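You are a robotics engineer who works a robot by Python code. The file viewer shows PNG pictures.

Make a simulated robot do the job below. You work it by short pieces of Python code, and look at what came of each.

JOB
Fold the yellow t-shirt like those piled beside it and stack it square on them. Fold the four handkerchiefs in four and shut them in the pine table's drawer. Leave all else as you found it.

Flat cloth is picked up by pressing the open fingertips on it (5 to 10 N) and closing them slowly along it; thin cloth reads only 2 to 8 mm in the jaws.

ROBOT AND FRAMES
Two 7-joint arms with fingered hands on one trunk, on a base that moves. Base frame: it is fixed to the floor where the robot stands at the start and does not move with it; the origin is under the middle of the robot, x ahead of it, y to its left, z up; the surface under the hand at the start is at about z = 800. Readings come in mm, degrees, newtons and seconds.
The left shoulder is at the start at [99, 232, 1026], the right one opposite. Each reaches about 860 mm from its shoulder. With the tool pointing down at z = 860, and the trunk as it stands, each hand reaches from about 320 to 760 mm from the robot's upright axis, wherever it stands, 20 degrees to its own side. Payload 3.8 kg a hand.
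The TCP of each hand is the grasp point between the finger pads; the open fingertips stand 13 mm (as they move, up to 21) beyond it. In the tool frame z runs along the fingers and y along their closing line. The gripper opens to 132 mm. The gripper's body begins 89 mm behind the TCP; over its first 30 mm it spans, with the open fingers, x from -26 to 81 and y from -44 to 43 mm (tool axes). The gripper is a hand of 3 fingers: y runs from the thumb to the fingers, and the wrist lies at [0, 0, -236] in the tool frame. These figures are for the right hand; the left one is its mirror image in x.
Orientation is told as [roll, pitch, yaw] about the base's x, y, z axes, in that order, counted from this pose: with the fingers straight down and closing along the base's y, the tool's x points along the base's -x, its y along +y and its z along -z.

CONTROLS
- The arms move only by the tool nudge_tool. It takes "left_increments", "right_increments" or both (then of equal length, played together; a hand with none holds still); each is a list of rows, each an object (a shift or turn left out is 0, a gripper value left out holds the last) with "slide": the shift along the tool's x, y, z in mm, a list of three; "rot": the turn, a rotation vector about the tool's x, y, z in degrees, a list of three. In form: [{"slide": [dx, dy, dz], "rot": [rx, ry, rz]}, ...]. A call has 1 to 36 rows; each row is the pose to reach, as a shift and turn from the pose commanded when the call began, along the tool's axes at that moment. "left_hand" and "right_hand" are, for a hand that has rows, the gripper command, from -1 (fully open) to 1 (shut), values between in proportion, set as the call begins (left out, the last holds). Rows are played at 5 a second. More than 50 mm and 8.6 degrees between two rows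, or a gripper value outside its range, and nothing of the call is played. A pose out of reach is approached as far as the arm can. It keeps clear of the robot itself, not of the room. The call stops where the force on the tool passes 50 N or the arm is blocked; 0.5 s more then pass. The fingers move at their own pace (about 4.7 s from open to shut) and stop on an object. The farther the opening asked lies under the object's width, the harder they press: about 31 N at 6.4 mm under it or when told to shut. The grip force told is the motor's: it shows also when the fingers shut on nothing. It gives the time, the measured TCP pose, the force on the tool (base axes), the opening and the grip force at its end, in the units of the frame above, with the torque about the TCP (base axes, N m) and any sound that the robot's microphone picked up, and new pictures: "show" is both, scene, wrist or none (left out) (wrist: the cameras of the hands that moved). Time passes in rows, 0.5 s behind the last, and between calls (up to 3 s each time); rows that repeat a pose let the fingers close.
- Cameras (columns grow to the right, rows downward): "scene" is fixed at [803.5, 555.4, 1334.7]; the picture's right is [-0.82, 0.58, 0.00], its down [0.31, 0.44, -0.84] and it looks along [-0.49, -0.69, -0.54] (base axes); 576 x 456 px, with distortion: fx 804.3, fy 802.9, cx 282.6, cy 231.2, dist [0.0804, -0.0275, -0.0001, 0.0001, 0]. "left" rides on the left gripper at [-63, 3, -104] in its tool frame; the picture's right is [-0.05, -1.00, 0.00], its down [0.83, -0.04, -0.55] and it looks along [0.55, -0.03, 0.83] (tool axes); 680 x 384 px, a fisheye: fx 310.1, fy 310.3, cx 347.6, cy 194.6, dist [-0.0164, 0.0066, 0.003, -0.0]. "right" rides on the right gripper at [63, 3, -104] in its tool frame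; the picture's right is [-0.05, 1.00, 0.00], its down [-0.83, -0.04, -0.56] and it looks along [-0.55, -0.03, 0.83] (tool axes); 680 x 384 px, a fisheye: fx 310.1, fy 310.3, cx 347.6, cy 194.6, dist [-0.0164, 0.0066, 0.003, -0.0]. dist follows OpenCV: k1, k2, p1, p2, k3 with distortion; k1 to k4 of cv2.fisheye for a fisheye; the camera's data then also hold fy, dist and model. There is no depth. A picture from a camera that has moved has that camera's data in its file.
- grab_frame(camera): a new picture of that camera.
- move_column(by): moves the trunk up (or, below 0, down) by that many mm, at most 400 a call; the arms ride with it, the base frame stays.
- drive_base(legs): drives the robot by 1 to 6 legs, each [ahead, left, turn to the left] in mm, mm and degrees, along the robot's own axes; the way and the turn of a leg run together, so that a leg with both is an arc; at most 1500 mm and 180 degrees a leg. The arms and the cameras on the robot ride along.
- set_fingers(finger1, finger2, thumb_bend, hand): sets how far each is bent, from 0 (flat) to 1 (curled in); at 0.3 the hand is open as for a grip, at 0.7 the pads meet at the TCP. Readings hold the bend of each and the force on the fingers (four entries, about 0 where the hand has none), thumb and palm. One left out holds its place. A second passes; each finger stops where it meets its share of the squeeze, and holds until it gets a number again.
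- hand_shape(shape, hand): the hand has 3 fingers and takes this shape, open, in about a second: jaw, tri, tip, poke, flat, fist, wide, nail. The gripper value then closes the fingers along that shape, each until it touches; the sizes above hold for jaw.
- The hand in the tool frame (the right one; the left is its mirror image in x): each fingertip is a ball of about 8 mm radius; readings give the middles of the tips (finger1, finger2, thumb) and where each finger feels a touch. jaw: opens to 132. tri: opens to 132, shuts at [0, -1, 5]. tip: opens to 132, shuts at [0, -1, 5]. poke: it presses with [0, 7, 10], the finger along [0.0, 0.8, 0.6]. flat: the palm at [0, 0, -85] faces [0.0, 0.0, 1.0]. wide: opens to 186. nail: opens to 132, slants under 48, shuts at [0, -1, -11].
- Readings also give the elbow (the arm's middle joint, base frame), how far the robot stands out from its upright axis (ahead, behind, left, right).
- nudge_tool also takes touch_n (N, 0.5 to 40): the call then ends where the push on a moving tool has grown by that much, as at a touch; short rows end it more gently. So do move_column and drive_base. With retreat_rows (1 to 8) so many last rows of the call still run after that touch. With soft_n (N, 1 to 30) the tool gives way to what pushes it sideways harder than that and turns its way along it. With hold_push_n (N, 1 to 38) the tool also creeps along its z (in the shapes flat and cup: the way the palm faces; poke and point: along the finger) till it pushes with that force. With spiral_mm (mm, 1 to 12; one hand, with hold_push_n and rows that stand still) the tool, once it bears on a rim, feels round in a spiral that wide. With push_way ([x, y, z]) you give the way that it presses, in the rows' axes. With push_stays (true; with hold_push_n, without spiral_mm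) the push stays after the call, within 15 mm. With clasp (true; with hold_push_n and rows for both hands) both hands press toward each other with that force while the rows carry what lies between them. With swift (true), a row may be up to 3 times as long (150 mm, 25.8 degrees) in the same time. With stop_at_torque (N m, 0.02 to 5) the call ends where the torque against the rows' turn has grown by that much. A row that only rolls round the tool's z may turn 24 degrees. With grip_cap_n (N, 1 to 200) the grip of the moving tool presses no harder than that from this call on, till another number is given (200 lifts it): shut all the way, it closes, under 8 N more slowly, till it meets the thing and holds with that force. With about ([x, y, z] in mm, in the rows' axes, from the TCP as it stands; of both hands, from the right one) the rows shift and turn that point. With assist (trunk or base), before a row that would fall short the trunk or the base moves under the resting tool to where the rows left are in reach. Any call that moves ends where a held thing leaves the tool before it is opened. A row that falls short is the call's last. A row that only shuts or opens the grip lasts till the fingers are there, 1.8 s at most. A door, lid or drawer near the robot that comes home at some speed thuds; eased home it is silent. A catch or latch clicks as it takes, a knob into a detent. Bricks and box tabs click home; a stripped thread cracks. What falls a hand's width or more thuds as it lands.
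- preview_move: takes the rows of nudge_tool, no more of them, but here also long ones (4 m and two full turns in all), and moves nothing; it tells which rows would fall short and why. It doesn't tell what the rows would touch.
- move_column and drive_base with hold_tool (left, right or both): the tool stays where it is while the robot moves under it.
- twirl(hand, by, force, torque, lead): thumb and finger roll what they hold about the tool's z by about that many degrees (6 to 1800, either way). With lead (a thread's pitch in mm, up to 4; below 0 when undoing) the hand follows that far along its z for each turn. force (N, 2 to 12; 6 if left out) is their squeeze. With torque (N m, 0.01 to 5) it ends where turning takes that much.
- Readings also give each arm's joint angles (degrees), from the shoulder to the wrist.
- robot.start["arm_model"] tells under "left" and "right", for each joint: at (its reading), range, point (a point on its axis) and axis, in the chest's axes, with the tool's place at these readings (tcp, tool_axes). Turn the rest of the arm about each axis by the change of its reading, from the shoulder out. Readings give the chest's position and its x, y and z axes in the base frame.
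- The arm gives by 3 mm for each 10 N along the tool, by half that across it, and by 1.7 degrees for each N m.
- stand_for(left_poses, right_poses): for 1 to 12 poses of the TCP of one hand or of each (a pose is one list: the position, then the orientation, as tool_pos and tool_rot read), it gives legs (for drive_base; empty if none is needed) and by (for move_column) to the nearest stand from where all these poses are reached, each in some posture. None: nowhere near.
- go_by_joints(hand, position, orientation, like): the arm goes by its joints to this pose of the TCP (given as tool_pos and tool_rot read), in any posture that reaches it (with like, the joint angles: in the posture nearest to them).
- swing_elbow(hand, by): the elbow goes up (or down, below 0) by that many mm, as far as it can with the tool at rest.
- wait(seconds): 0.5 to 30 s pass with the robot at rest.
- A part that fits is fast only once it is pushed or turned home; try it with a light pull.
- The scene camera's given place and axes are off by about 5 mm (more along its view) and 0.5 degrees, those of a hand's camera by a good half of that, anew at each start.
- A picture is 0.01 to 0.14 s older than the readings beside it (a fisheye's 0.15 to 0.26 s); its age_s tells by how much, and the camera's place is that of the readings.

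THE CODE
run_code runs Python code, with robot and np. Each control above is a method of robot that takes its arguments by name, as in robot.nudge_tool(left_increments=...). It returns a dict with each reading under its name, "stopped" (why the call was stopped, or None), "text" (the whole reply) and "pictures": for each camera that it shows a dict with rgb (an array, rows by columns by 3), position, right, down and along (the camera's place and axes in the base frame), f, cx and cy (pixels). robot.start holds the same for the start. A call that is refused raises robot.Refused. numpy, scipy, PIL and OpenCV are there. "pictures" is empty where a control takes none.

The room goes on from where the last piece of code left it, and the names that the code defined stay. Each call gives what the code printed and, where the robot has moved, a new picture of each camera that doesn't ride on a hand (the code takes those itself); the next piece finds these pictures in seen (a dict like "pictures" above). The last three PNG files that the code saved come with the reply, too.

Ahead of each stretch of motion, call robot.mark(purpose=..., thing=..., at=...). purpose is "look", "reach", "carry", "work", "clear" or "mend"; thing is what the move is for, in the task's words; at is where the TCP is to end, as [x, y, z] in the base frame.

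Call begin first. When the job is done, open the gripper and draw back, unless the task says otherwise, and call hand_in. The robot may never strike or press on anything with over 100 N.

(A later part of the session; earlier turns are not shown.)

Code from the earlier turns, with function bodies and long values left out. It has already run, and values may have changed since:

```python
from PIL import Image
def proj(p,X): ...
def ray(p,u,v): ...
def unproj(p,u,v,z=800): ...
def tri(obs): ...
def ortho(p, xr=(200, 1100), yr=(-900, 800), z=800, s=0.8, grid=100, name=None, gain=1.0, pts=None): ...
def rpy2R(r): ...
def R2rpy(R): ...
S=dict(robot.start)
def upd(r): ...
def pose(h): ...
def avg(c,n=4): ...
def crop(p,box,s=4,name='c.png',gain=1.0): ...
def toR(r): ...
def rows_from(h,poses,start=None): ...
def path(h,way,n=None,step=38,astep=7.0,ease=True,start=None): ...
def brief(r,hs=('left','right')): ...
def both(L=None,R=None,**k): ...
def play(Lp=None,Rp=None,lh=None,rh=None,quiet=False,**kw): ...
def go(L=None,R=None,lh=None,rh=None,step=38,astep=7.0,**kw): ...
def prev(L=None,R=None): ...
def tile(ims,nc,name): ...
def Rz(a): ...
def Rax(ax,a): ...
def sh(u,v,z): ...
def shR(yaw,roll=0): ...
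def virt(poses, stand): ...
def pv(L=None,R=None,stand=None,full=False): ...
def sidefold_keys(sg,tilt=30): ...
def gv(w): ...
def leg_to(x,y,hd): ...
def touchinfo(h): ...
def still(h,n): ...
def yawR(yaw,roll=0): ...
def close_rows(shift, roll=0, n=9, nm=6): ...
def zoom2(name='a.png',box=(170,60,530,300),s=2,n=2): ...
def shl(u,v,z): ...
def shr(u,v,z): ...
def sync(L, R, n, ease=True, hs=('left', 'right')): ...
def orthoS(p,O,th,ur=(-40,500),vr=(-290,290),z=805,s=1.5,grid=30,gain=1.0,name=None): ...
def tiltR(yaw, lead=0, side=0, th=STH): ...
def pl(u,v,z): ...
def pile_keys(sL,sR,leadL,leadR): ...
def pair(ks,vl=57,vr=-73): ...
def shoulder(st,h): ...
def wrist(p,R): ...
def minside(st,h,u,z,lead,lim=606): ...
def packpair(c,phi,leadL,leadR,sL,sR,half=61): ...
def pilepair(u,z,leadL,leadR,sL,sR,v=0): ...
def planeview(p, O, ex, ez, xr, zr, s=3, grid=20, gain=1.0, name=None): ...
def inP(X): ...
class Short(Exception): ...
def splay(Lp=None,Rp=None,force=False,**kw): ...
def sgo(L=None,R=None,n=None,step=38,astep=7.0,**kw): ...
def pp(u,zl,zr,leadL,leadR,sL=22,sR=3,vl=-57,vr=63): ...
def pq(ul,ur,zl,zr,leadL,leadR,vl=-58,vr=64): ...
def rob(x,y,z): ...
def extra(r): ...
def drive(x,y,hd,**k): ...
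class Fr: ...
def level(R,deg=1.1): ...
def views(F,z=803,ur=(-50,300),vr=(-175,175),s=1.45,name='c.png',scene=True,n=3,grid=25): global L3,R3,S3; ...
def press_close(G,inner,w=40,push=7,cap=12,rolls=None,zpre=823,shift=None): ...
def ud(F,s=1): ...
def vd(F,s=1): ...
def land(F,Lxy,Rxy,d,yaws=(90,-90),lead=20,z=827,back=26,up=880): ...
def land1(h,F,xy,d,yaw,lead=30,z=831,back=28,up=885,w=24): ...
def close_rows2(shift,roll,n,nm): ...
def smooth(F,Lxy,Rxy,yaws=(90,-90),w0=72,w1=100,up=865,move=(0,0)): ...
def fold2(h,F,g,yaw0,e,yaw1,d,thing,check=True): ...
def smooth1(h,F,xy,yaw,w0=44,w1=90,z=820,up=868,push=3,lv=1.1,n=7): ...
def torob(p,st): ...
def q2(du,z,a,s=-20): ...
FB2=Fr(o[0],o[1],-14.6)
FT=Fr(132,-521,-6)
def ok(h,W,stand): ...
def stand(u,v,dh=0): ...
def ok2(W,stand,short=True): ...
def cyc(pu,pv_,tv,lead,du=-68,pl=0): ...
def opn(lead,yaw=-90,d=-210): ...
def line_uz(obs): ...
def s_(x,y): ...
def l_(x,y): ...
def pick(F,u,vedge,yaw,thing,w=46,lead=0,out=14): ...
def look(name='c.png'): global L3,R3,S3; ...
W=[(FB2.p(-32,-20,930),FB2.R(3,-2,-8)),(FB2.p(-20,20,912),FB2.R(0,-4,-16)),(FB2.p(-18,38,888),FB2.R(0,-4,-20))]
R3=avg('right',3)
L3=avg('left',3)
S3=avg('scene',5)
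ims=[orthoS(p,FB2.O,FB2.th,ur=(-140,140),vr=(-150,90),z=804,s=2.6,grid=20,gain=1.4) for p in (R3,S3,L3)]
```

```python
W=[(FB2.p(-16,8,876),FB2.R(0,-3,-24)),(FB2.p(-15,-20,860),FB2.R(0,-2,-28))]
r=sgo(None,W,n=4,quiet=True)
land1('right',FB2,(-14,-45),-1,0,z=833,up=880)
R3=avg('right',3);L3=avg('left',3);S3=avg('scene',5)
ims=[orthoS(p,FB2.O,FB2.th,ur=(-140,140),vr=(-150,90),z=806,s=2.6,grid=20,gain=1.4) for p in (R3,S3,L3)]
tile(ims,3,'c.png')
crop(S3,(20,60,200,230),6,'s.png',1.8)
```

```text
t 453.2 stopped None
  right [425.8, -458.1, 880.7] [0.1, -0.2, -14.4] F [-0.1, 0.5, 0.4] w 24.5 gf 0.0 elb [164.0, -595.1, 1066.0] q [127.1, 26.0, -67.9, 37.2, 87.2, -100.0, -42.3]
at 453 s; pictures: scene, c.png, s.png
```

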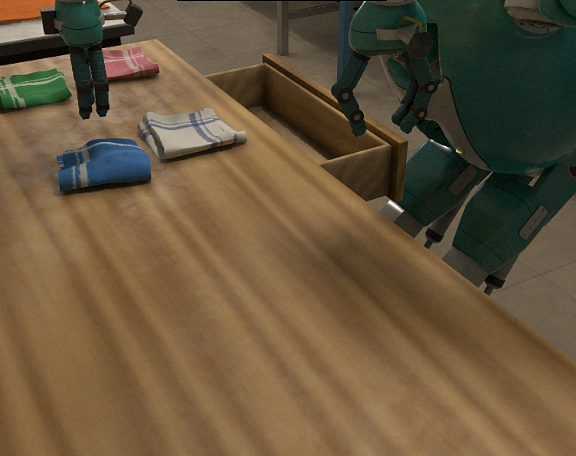

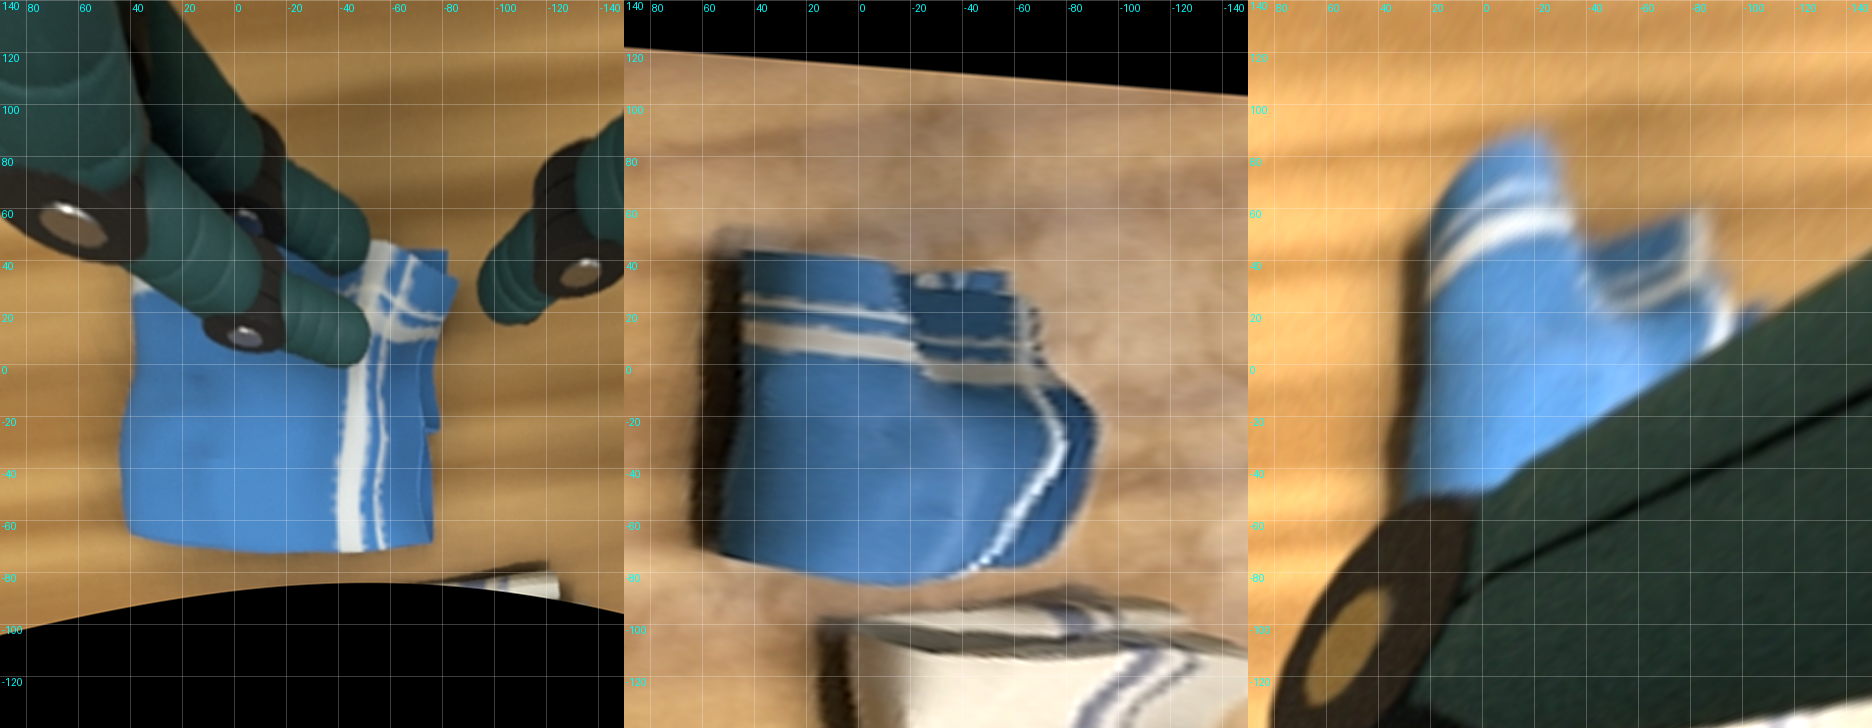

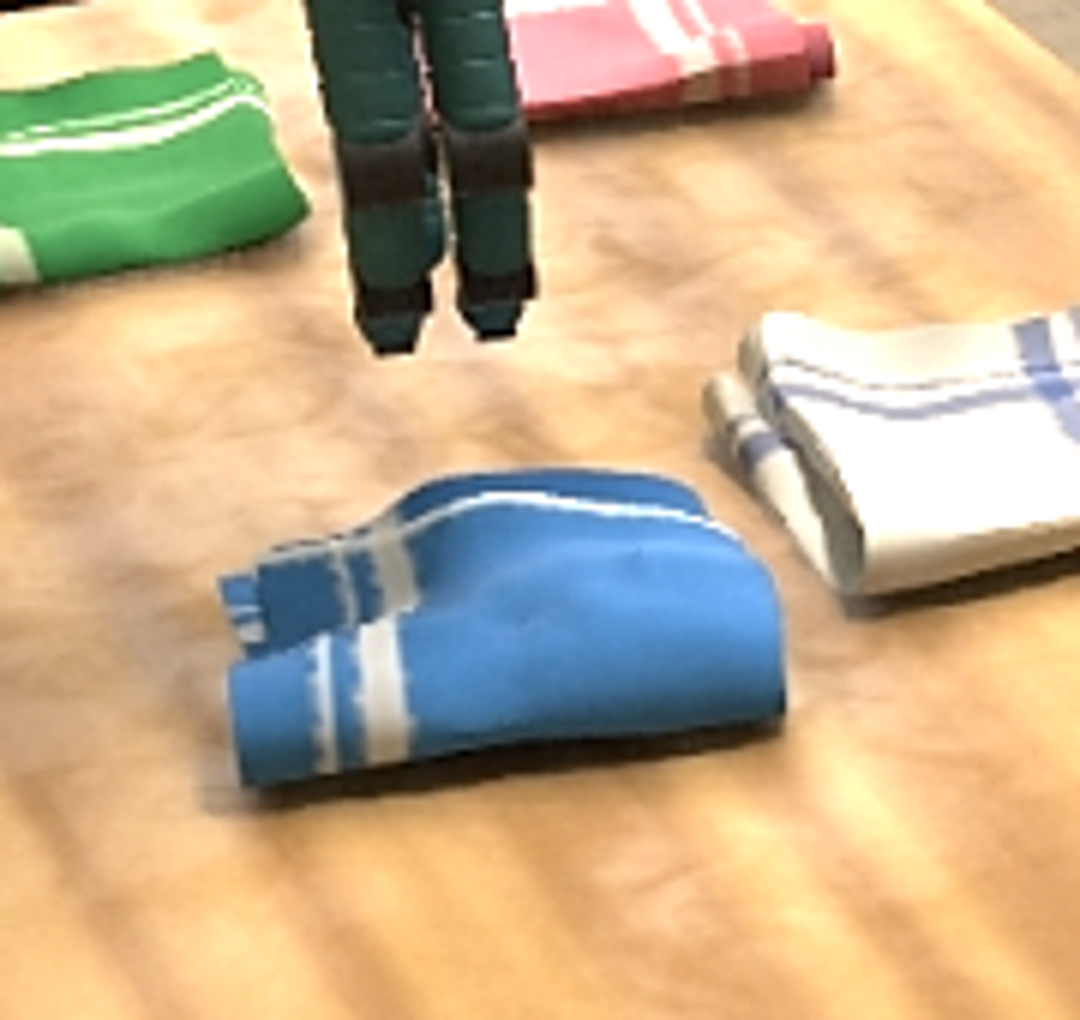

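```python
def layW(v0,u=-60,lead=0,zf=672):
    ks=[(-20,900,0),(-18,zf+122,12),(0,zf+96,18),(25,zf+76,24),(55,zf+52,28),(85,zf+30,30),(105,zf+38,8),(105,850,0)]
    return [(FT.p(u,v0+dv,z),FT.R(0,lead,a)) for dv,z,a in ks]
def smW(vc,u=-60,lead=0): return [(FT.p(u,vc,690),FT.R(0,lead)),(FT.p(u,vc,850),FT.R(0,lead))]
def pkW(u,v,yaw=0,side=8): return [(FT.p(u-40,v,890),FT.R(yaw)),(FT.p(u,v,817),FT.R(yaw,0,3)),(FT.p(u,v-19,817),FT.R(yaw,0,side)),(FT.p(u-15,v-45,900),FT.R(yaw)),(FT.p(u-50,v-50,945),FT.R(yaw))]
print(FT.inv(FB2.p(-13,24,0)))
for sv in (260,300,340): print('blue',sv,ok2(pkW(302,190,-8),stand(-379,sv)))
for sv in (0,50,100,150): print('left stack',sv,ok2([(FT.p(100,50,945),FT.R(0))]+layW(12)+smW(75),stand(-379,sv)))
for sv in (-160,-110,-60,400,470): print('right stack',sv,ok2([(FT.p(100,-100,945),FT.R(0))]+layW(-150)+smW(-88),stand(-379,sv)))
for sv in (-60,0,50,100): print('green',sv,ok2(pkW(310,-130),stand(-379,sv)))
```

```text
[301.67845478 189.19042205   0.        ]
blue 260 every row is in reach
blue 300 every row is in reach
blue 340 every row is in reach
left stack 0 every row is in reach
left stack 50 every row is in reach
left stack 100 every row is in reach
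left stack 150 every row is in reach
right stack -160 every row is in reach
right stack -110 every row is in reach
right stack -60 every row is in reach
right stack 400 every row is in reach
right stack 470 every row is in reach
green -60 every row is in reach
green 0 every row is in reach
green 50 every row is in reach
green 100 every row is in reach
at 453 s; pictures: scene
```

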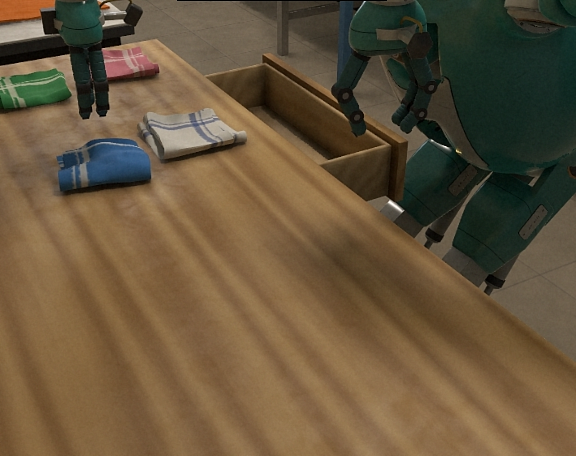

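```python
for sv in (122,160,200,230): print('blue',sv,ok2(pkW(302,190,-8),stand(-379,sv)))
for sv in (180,200,230,260): print('left stack',sv,ok2([(FT.p(100,50,945),FT.R(0))]+layW(12)+smW(75),stand(-379,sv)))
for sv in (-20,20,60,100,260,300,350): print('right stack',sv,ok2([(FT.p(100,-100,945),FT.R(0))]+layW(-150)+smW(-88),stand(-379,sv)))
```

```text
blue 122 right hand would fall short: row 3, 4, 5, 6 (row 3: the arm is stretched; short by 19.0 mm and 0.0 degrees; another posture of the arm reaches the last pose; with assist 
blue 160 right hand would fall short: row 4, 5, 6 (row 4: the arm is stretched; short by 50.0 mm and 2.0 degrees; another posture of the arm reaches the last pose; with assist the
blue 200 right hand would fall short: row 4, 5 (row 4: the arm is stretched; short by 12.0 mm and 0.0 degrees; another posture of the arm reaches the last pose; with assist the ro
blue 230 every row is in reach
left stack 180 right hand would fall short: row 5, 6 (row 5: joint 4, 6 at its end (1 is at the shoulder); short by 72.0 mm and 8.0 degrees; another posture of the arm reaches the last 
left stack 200 right hand would fall short: row 5, 6, 7, 8 (row 5: joint 4, 6 at its end (1 is at the shoulder); short by 83.0 mm and 9.0 degrees; another posture of the arm reaches the
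left stack 230 right hand would fall short: row 5, 6, 7, 8, 9, 10, 11, 12, 13 (row 5: joint 4, 6 at its end (1 is at the shoulder); short by 83.0 mm and 9.0 degrees; another posture of 
left stack 260 right hand would fall short: row 5, 6, 7, 8, 9, 10, 11, 12, 13 (row 5: joint 4, 6 at its end (1 is at the shoulder); short by 78.0 mm and 9.0 degrees; another posture of 
right stack -20 every row is in reach
right stack 20 right hand would fall short: row 5, 6 (row 5: joint 4, 6 at its end (1 is at the shoulder); short by 75.0 mm and 9.0 degrees; another posture of the arm reaches the last 
right stack 60 right hand would fall short: row 5, 6, 7, 8, 9, 10, 11, 13 (row 5: joint 4, 6 at its end (1 is at the shoulder); short by 86.0 mm and 10.0 degrees; another posture of the
right stack 100 right hand would fall short: row 5, 6, 7, 8, 9, 10, 11, 12, 13 (row 5: joint 4, 6 at its end (1 is at the shoulder); short by 77.0 mm and 9.0 degrees; another posture of 
right stack 260 right hand would fall short: row 7, 8, 9, 10, 11 (row 7: joint 4, 6 at its end (1 is at the shoulder); short by 10.0 mm and 2.0 degrees; another posture of the arm reache
right stack 300 every row is in reach
right stack 350 every row is in reach
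at 453 s; pictures: scene
```

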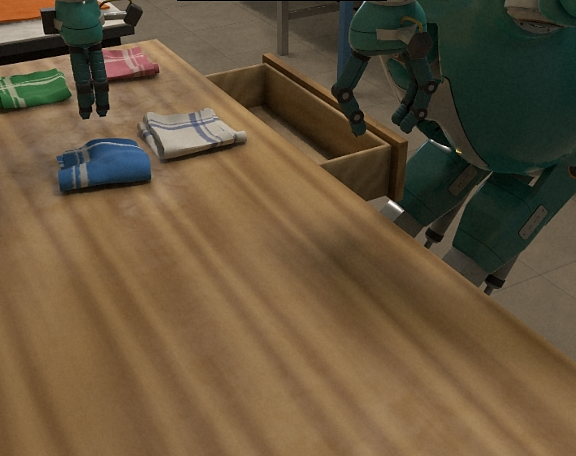

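```python
robot.mark(purpose='reach',thing='blue handkerchief: closed side',at=[float(x) for x in FB2.p(-12,24,817)])
r=drive(*stand(-379,325),hold_tool='right')
print(FT.inv(np.r_[S['robot x, y, heading'][:2],0]), r['stopped'])
r=sgo(None,[(FB2.p(-12,24,862),FB2.R(0))],n=5,rh=gv(46))
R3=avg('right',4)
orthoS(R3,FB2.O,FB2.th,ur=(-100,80),vr=(-110,100),z=808,s=4,grid=20,gain=1.3,name='c.png')
```

```text
t 457.9 stopped None
  left [220.2, 86.3, 923.5] [0.3, 0.2, 73.8] F [0.2, -0.2, 0.1] w 39.1 gf 0.1 elb [55.9, 334.1, 1131.1] q [138.8, 99.1, -87.4, 125.2, -66.5, 93.4, 45.2]
  right [425.8, -458.2, 880.2] [-0.3, -0.2, -14.5] F [0.1, 0.0, 0.2] w 24.5 gf 0.0 elb [147.1, -551.0, 1059.8] q [118.8, 53.8, -66.7, 57.2, 89.4, -100.9, -51.0]
['robot x, y, heading: [-213.8, -160.4, -5.9]', 'stands out: [720.0, 280.0, 590.0, 420.0]', 'stops so far: 1']
[-381.59863527  322.47865287    0.        ] None
t 459.2 stopped None
  right [452.4, -363.7, 862.2] [-0.4, -0.1, -14.5] F [0.2, 0.1, 0.4] w 46.2 gf 0.0 elb [177.1, -471.0, 1052.0] q [121.3, 38.7, -66.9, 45.1, 86.2, -99.5, -48.2]
at 459 s; pictures: scene, c.png
```

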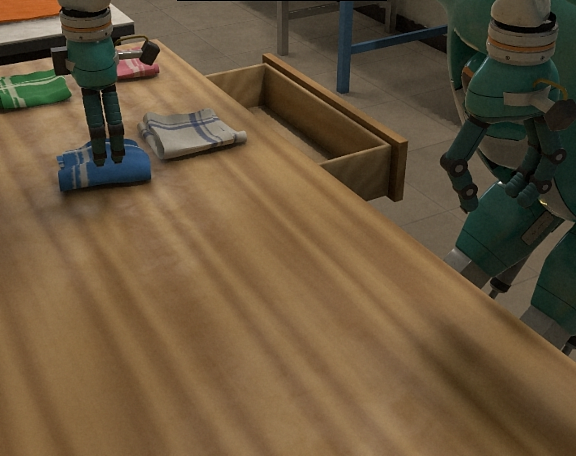

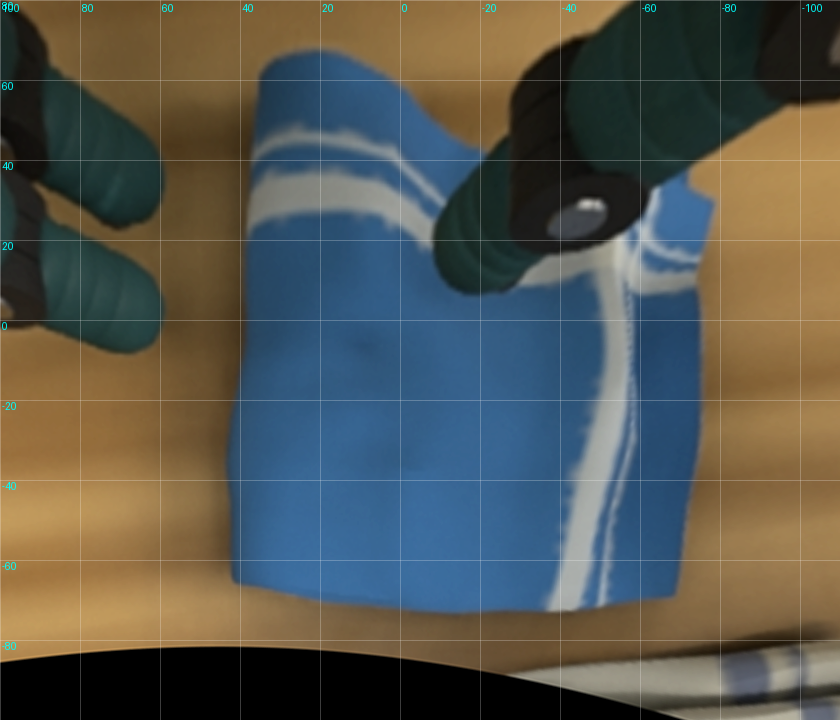

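```python
def pickL(F,u,vfold,yaw,thing,w=40,out=12,roll=5):
    vt=vfold+out-(w/2+8); R=level(F.R(yaw),-2)
    robot.mark(purpose='reach',thing=thing,at=[float(x) for x in F.p(u,vt,816)])
    r=sgo(None,[(F.p(u,vt,826),R)],n=4,rh=gv(w),quiet=True)
    r=upd(robot.nudge_tool(right_increments=still('right',5),hold_push_n=7))
    print(' pressed',S['right_tool_pos'],S['right_ft_force'],S['right_moment'],S['right_finger forces'])
    nm=max(2,int(round(w/6.7)))
    r=upd(robot.nudge_tool(right_increments=close_rows2(-(w/2-4),roll,nm+3,nm),right_hand=1,hold_push_n=6,grip_cap_n=14)); brief(r,['right'])
    return vt-(w/2-4)
vt=pickL(FB2,-11,40,0,'blue handkerchief')
robot.mark(purpose='carry',thing='blue handkerchief: into the drawer',at=[float(x) for x in FT.p(-60,-65,702)])
r=sgo(None,[(FB2.p(-11,vt-5,850),FB2.R(0,0,5)),(FB2.p(-11,vt-25,900),FB2.R(0)),(FB2.p(-15,vt-45,948),FB2.R(4))],n=8)
look(); crop(S3,(20,20,220,220),5,'s.png',1.7); crop(R3,(190,10,480,300),3,'r.png',1.5)
```

```text
pressed [453.8, -364.8, 816.4] [0.1, -0.6, 5.8] [0.05, -0.01, 0.01] [2.4, 1.0, 0.1, 0.0, 0.0, 0.0]
t 464.5 stopped None
  right [449.3, -379.6, 816.9] [-6.4, 0.1, -14.5] F [-0.4, 1.6, 5.4] w 0.0 gf 0.0 elb [180.1, -464.9, 1029.8] q [118.1, 36.8, -69.2, 44.3, 81.9, -98.8, -48.6]
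t 466.8 stopped None
  right [435.3, -424.2, 945.4] [0.0, 0.0, -11.1] F [0.0, -0.1, -0.2] w 0.0 gf 14.0 elb [161.9, -505.1, 1088.0] q [125.7, 46.3, -61.9, 46.1, 85.5, -108.7, -56.5]
at 469 s; pictures: scene, c.png, s.png, r.png
```

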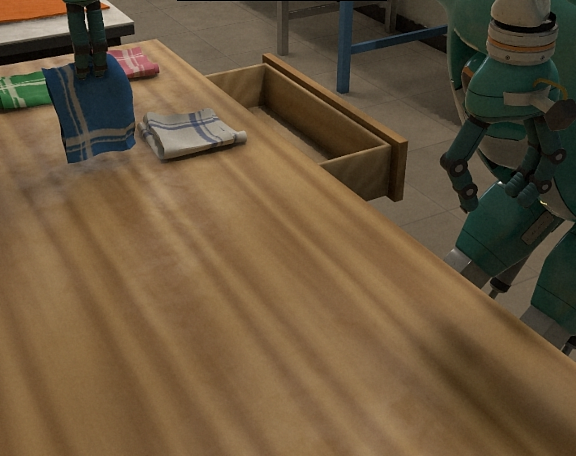

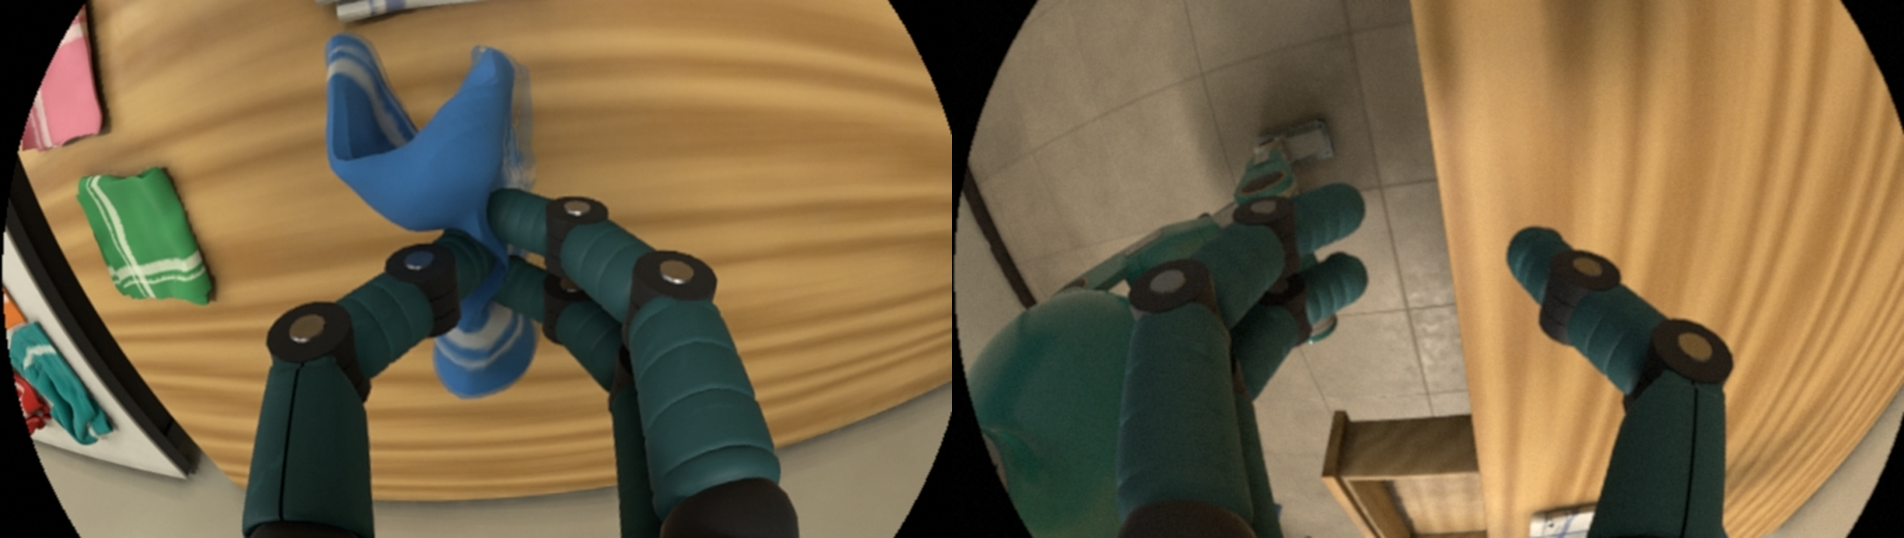

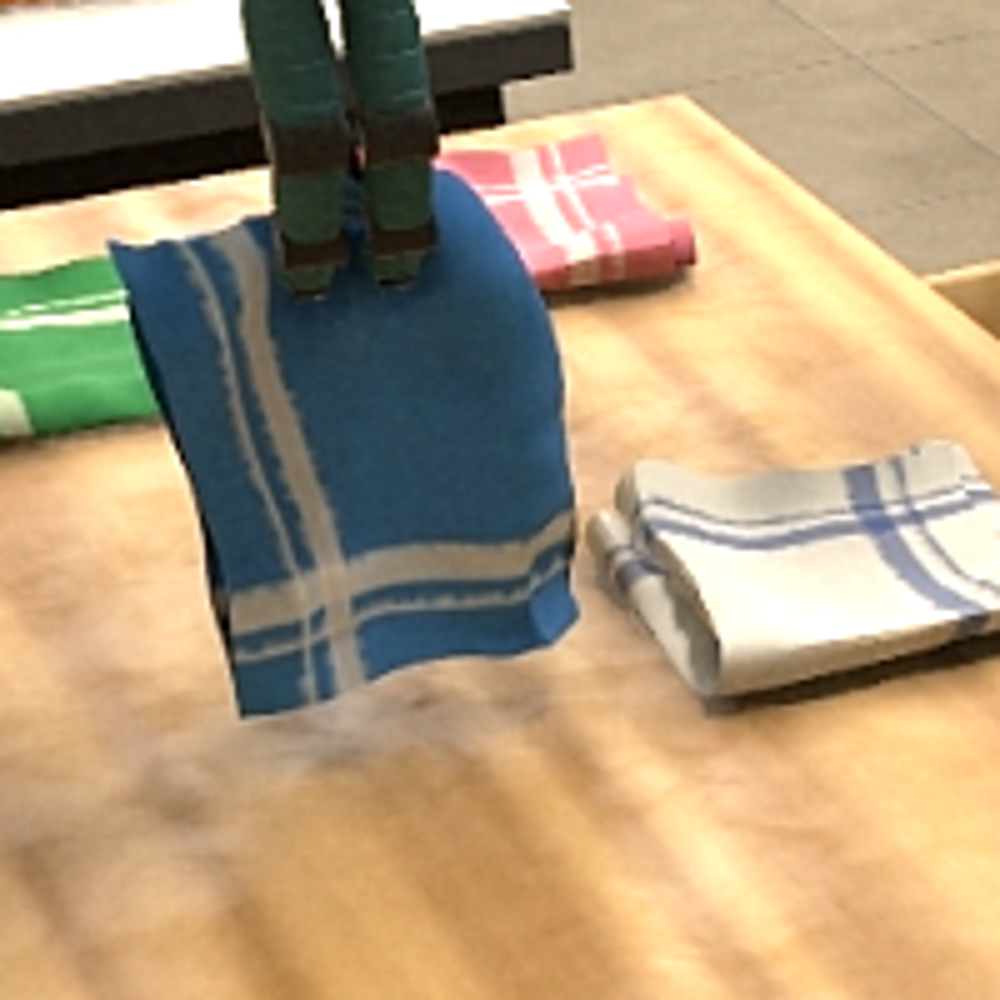

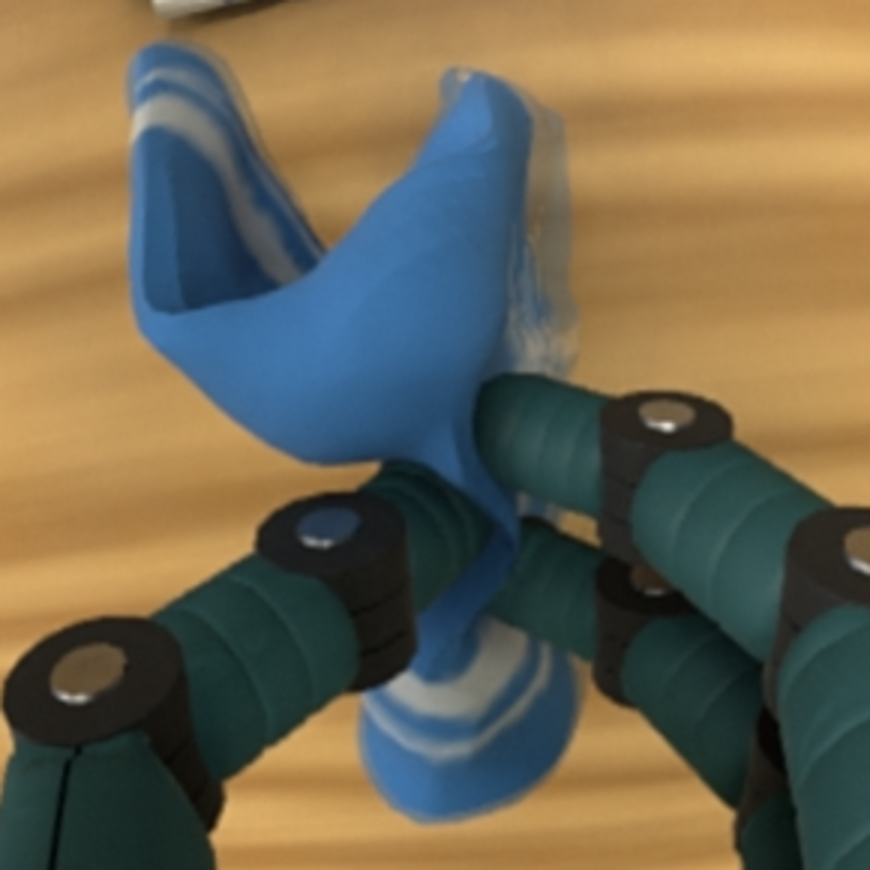

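```python
S3=avg('scene',8); R3=avg('right',4)
crop(S3,(30,40,160,200),6,'s.png',2.3); crop(R3,(200,0,440,300),3,'r.png',1.6)
def onv(p,x,y,F,v):
    o=np.array(p['position']); X=unproj(p,x,y,0); d=X-o
    O=F.inv(o); O[2]=o[2]; D=Rz(-F.th)@d; t=(v-O[1])/D[1]; return np.round(O+t*D,1)
print(np.round(FB2.inv(np.array(S['right_tool_pos'])),1))
for nm,a in (('far bottom',(68,163)),('near bottom',(130,148)),('far top',(42,69)),('tips',(90,78))):
    print(nm,onv(S3,*a,FB2,-22))
```

```text
[-13.9 -38.  945.4]
far bottom [ 23.4 -22.  809.9]
near bottom [-62.8 -22.  817.8]
far top [ 35.5 -22.  947.1]
tips [-22.  -22.  927.2]
at 469 s; pictures: s.png, r.png
```

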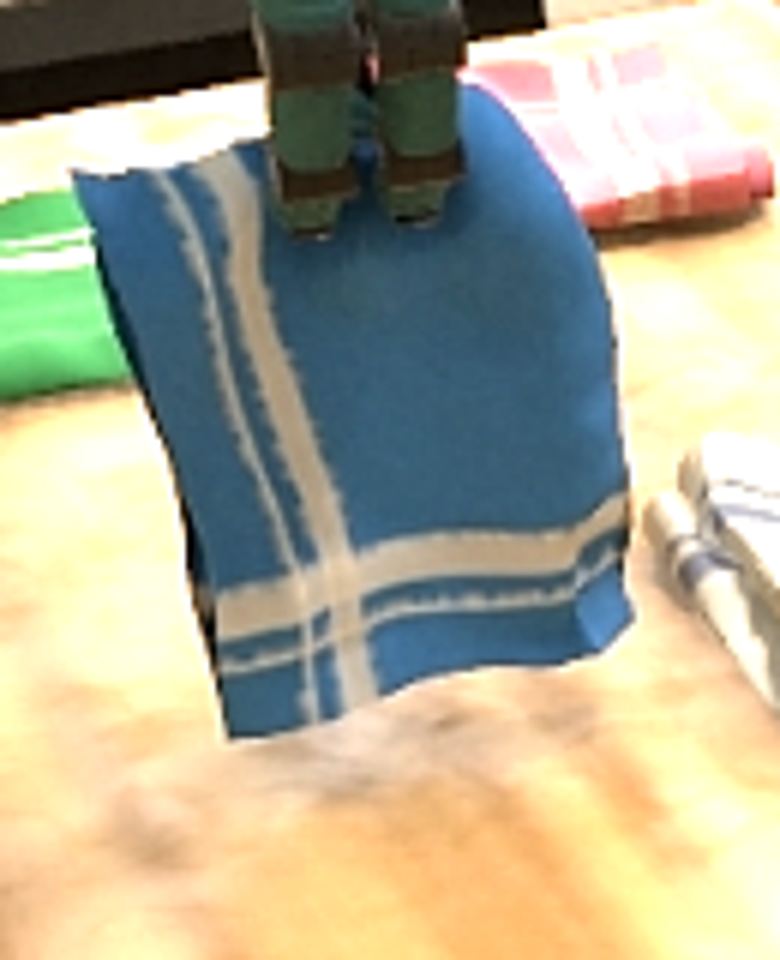

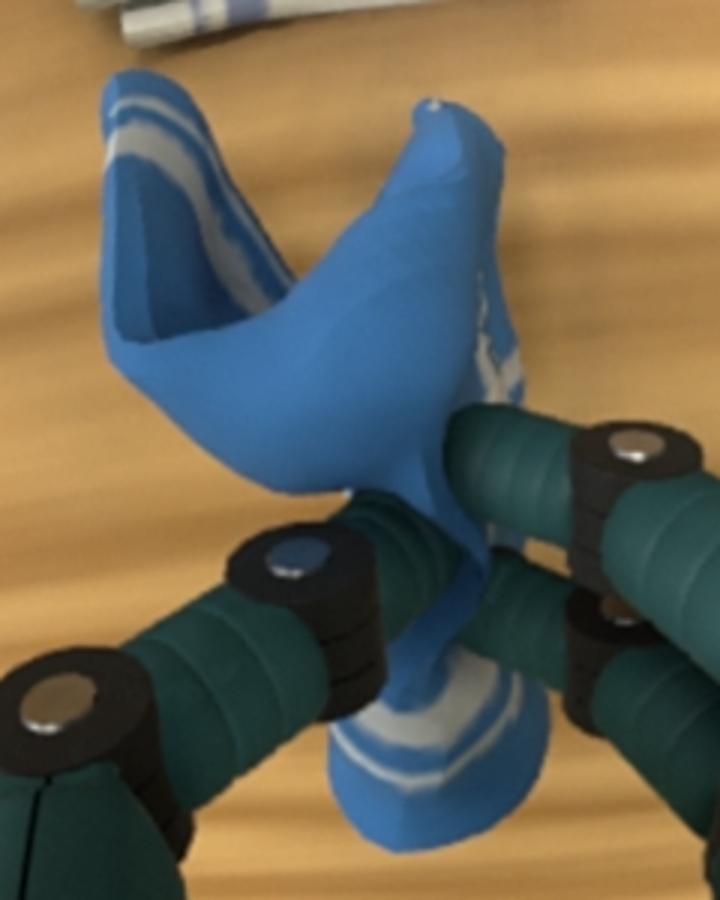

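```python
W=[(FT.p(275,60,965),FT.R(-3)),(FT.p(190,-40,968),FT.R(0)),(FT.p(50,-110,962),FT.R(0)),(FT.p(-55,-135,935),FT.R(0)),(FT.p(-62,-140,870),FT.R(0)),(FT.p(-62,-140,818),FT.R(0,0,3))]
r=sgo(None,W,n=26)
r=upd(robot.wait(seconds=0.5))
def dview(z=674,name='c.png',vr=(-215,60)):
    global R3,L3,S3
    R3=avg('right',3); L3=avg('left',3); S3=avg('scene',3)
    a=orthoS(R3,FT.O,FT.th,ur=(-170,50),vr=vr,z=z,s=3,grid=20,gain=1.4)
    b=Image.fromarray(np.clip(L3['rgb']*1.2,0,255).astype(np.uint8))
    q=np.array(proj(L3,FT.p(-60,np.mean(vr),720))).ravel()
    b=b.crop((int(q[0]-70),int(q[1]-60),int(q[0]+70),int(q[1]+50))).resize((840,660),Image.LANCZOS)
    tile([a,b],2,name)
dview(); crop(S3,(190,20,400,200),4,'s.png',1.7)
```

```text
t 474.7 stopped None
  right [56.6, -656.1, 818.4] [-2.9, 0.0, -5.8] F [-0.1, 0.1, 0.0] w 0.0 gf 14.0 elb [-229.0, -693.1, 1125.0] q [107.9, 132.7, -86.4, 130.6, 100.2, -76.0, -68.1]
at 475 s; pictures: scene, c.png, s.png
```

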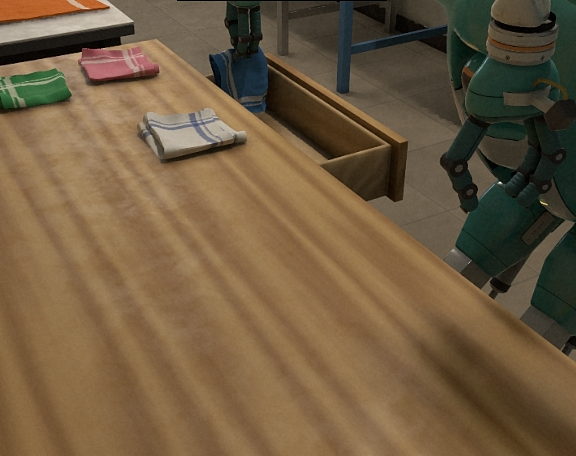

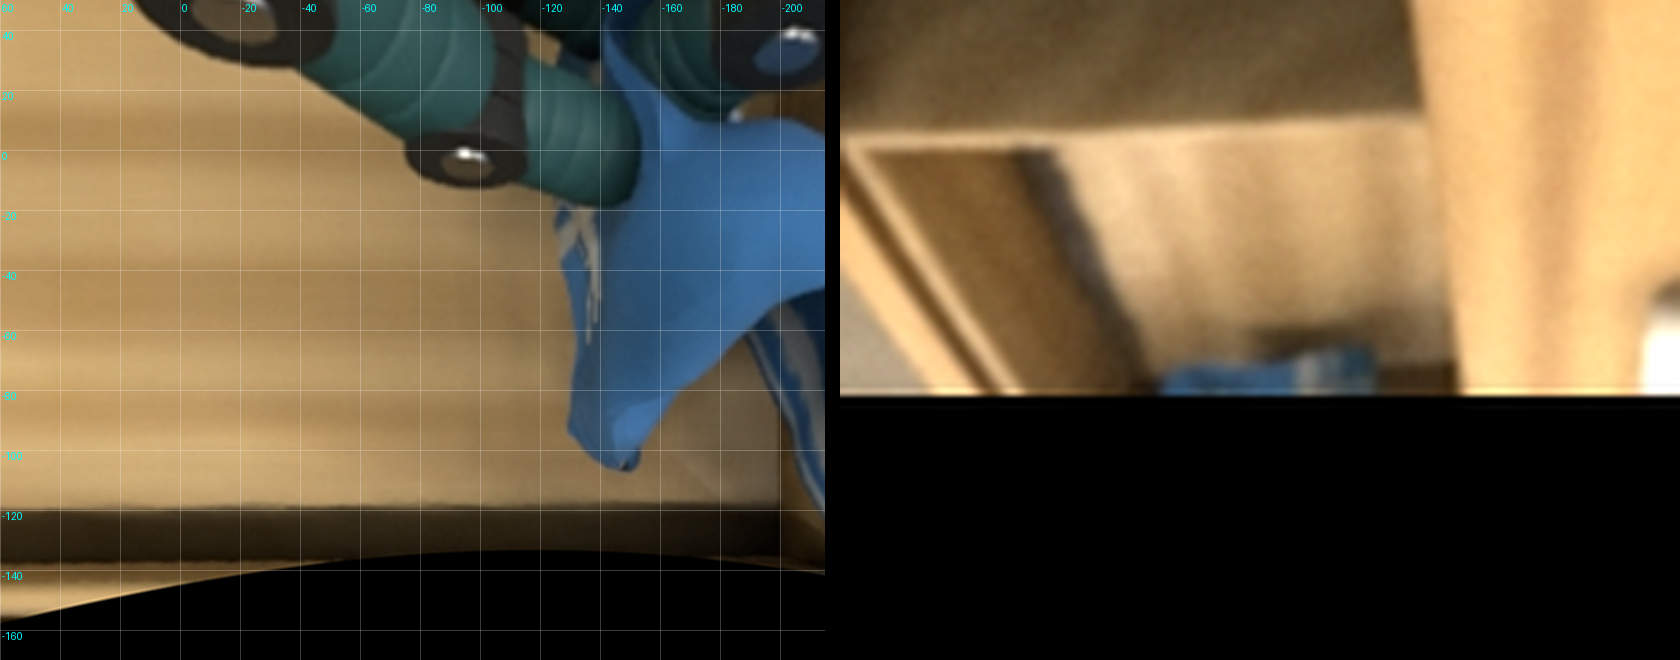

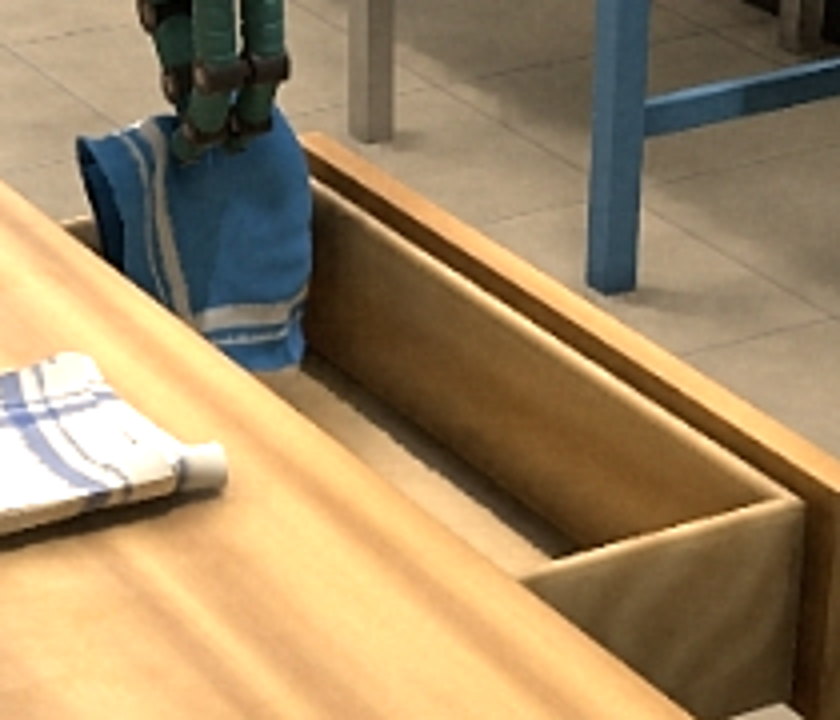

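```python
W=[(FT.p(-62,-134,803),FT.R(0,0,5)),(FT.p(-61,-118,787),FT.R(0,0,9)),(FT.p(-60,-100,772),FT.R(0,0,12))]
r=sgo(None,W,n=6)
dview(); crop(S3,(190,20,400,200),4,'s.png',1.7); crop(R3,(160,0,480,260),3,'r.png',1.6)
```

```text
t 476.9 stopped None
  right [61.9, -614.2, 771.8] [-12.2, 0.1, -5.8] F [0.0, 0.1, -0.1] w 0.0 gf 13.9 elb [-168.9, -707.9, 1117.0] q [102.0, 121.7, -86.5, 141.3, 83.5, -75.8, -43.7]
at 478 s; pictures: scene, c.png, s.png, r.png
```

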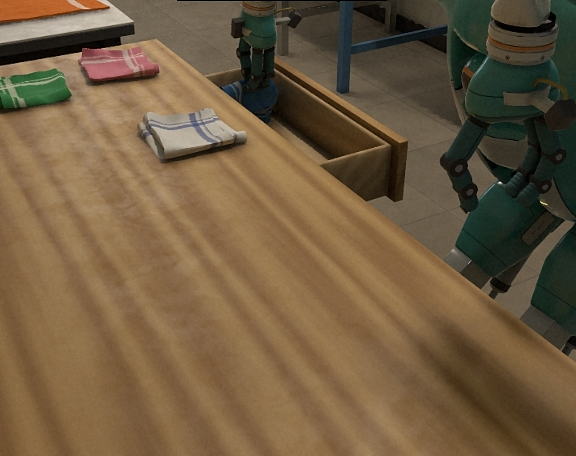

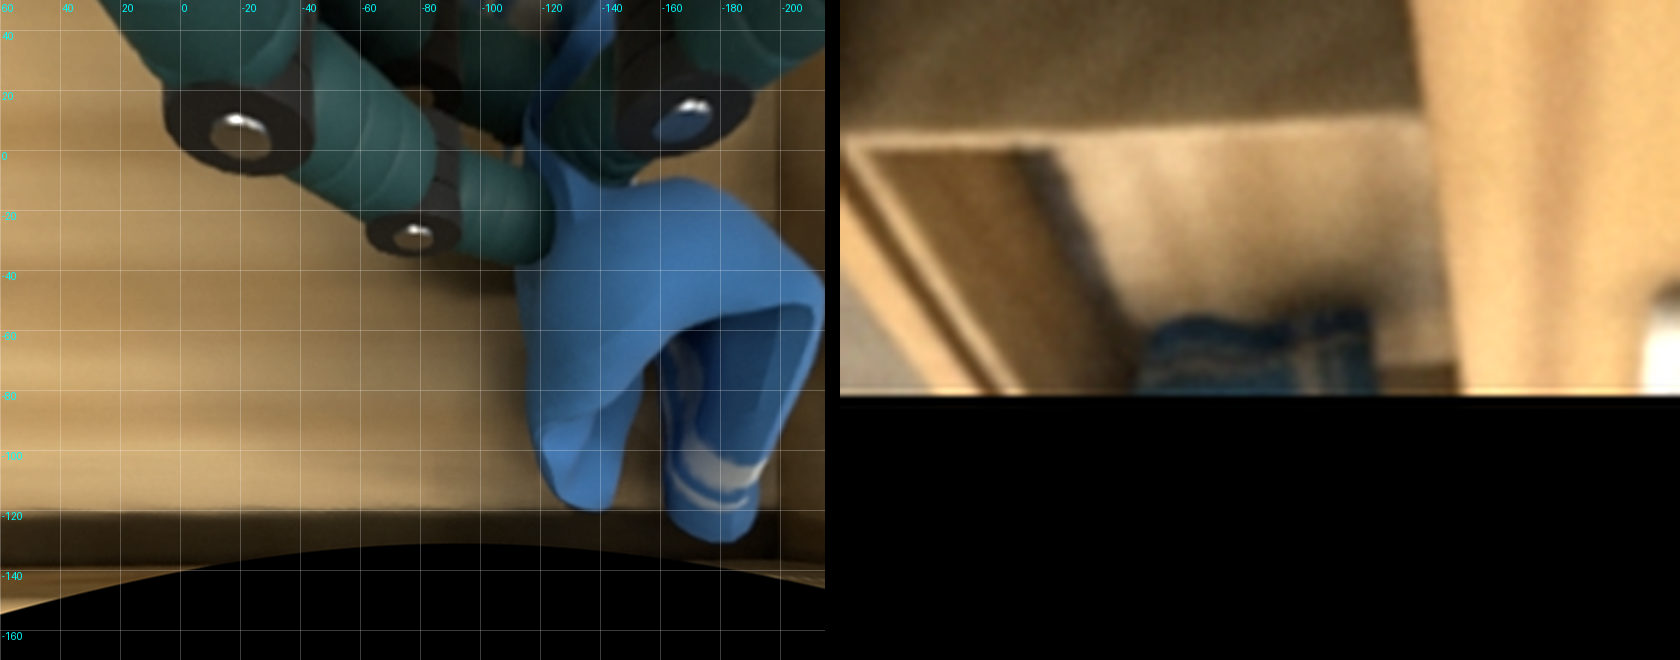

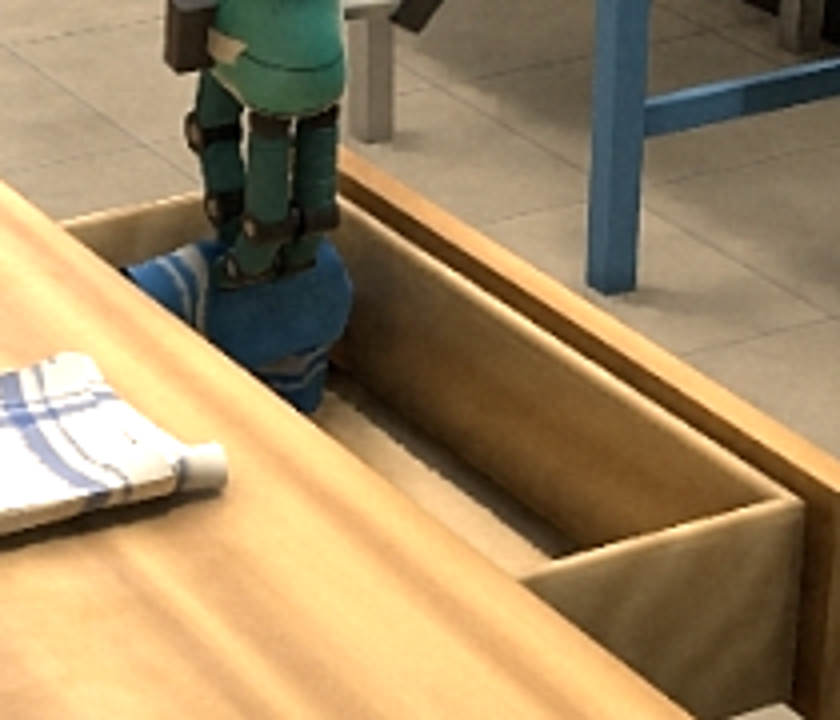

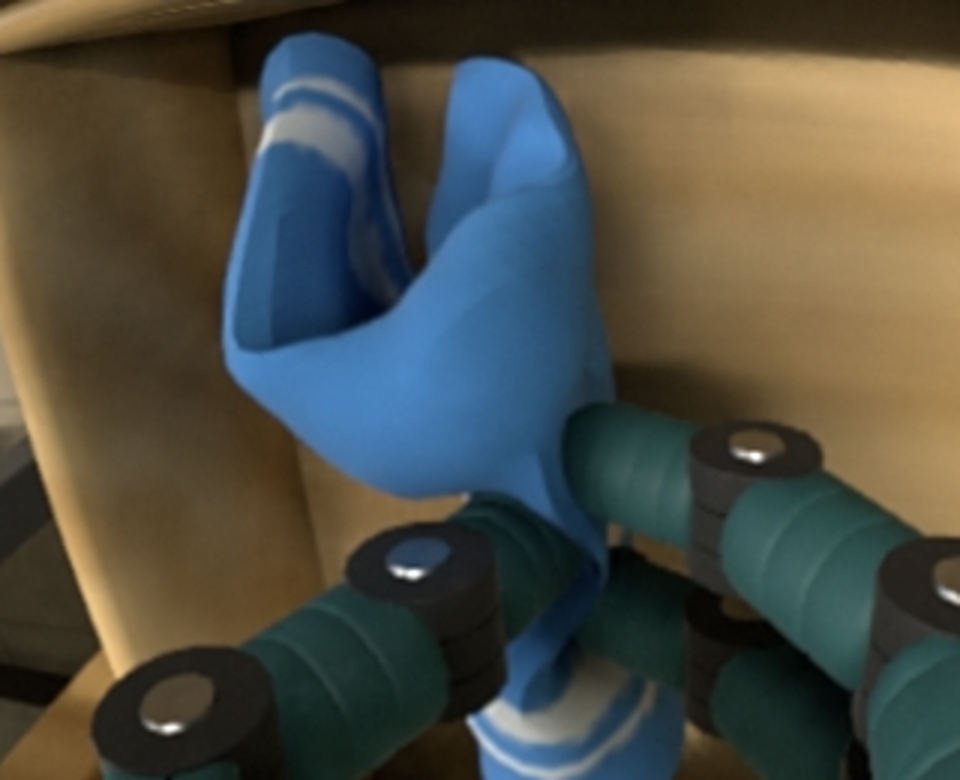

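```python
W=[(FT.p(-59,-76,756),FT.R(0,0,17)),(FT.p(-58,-54,732),FT.R(0,0,23))]
r=sgo(None,W,n=5)
dview(); crop(S3,(190,20,400,200),4,'s.png',1.7); crop(R3,(160,0,480,260),3,'r.png',1.6)
```

```text
t 479.7 stopped None
  right [67.9, -569.0, 732.0] [-23.2, 0.0, -6.2] F [-0.2, 0.1, 0.0] w 0.0 gf 13.9 elb [-93.9, -721.1, 959.9] q [39.1, 85.5, -17.2, 143.9, 67.5, -110.5, -25.1]
at 480 s; pictures: scene, c.png, s.png, r.png
```

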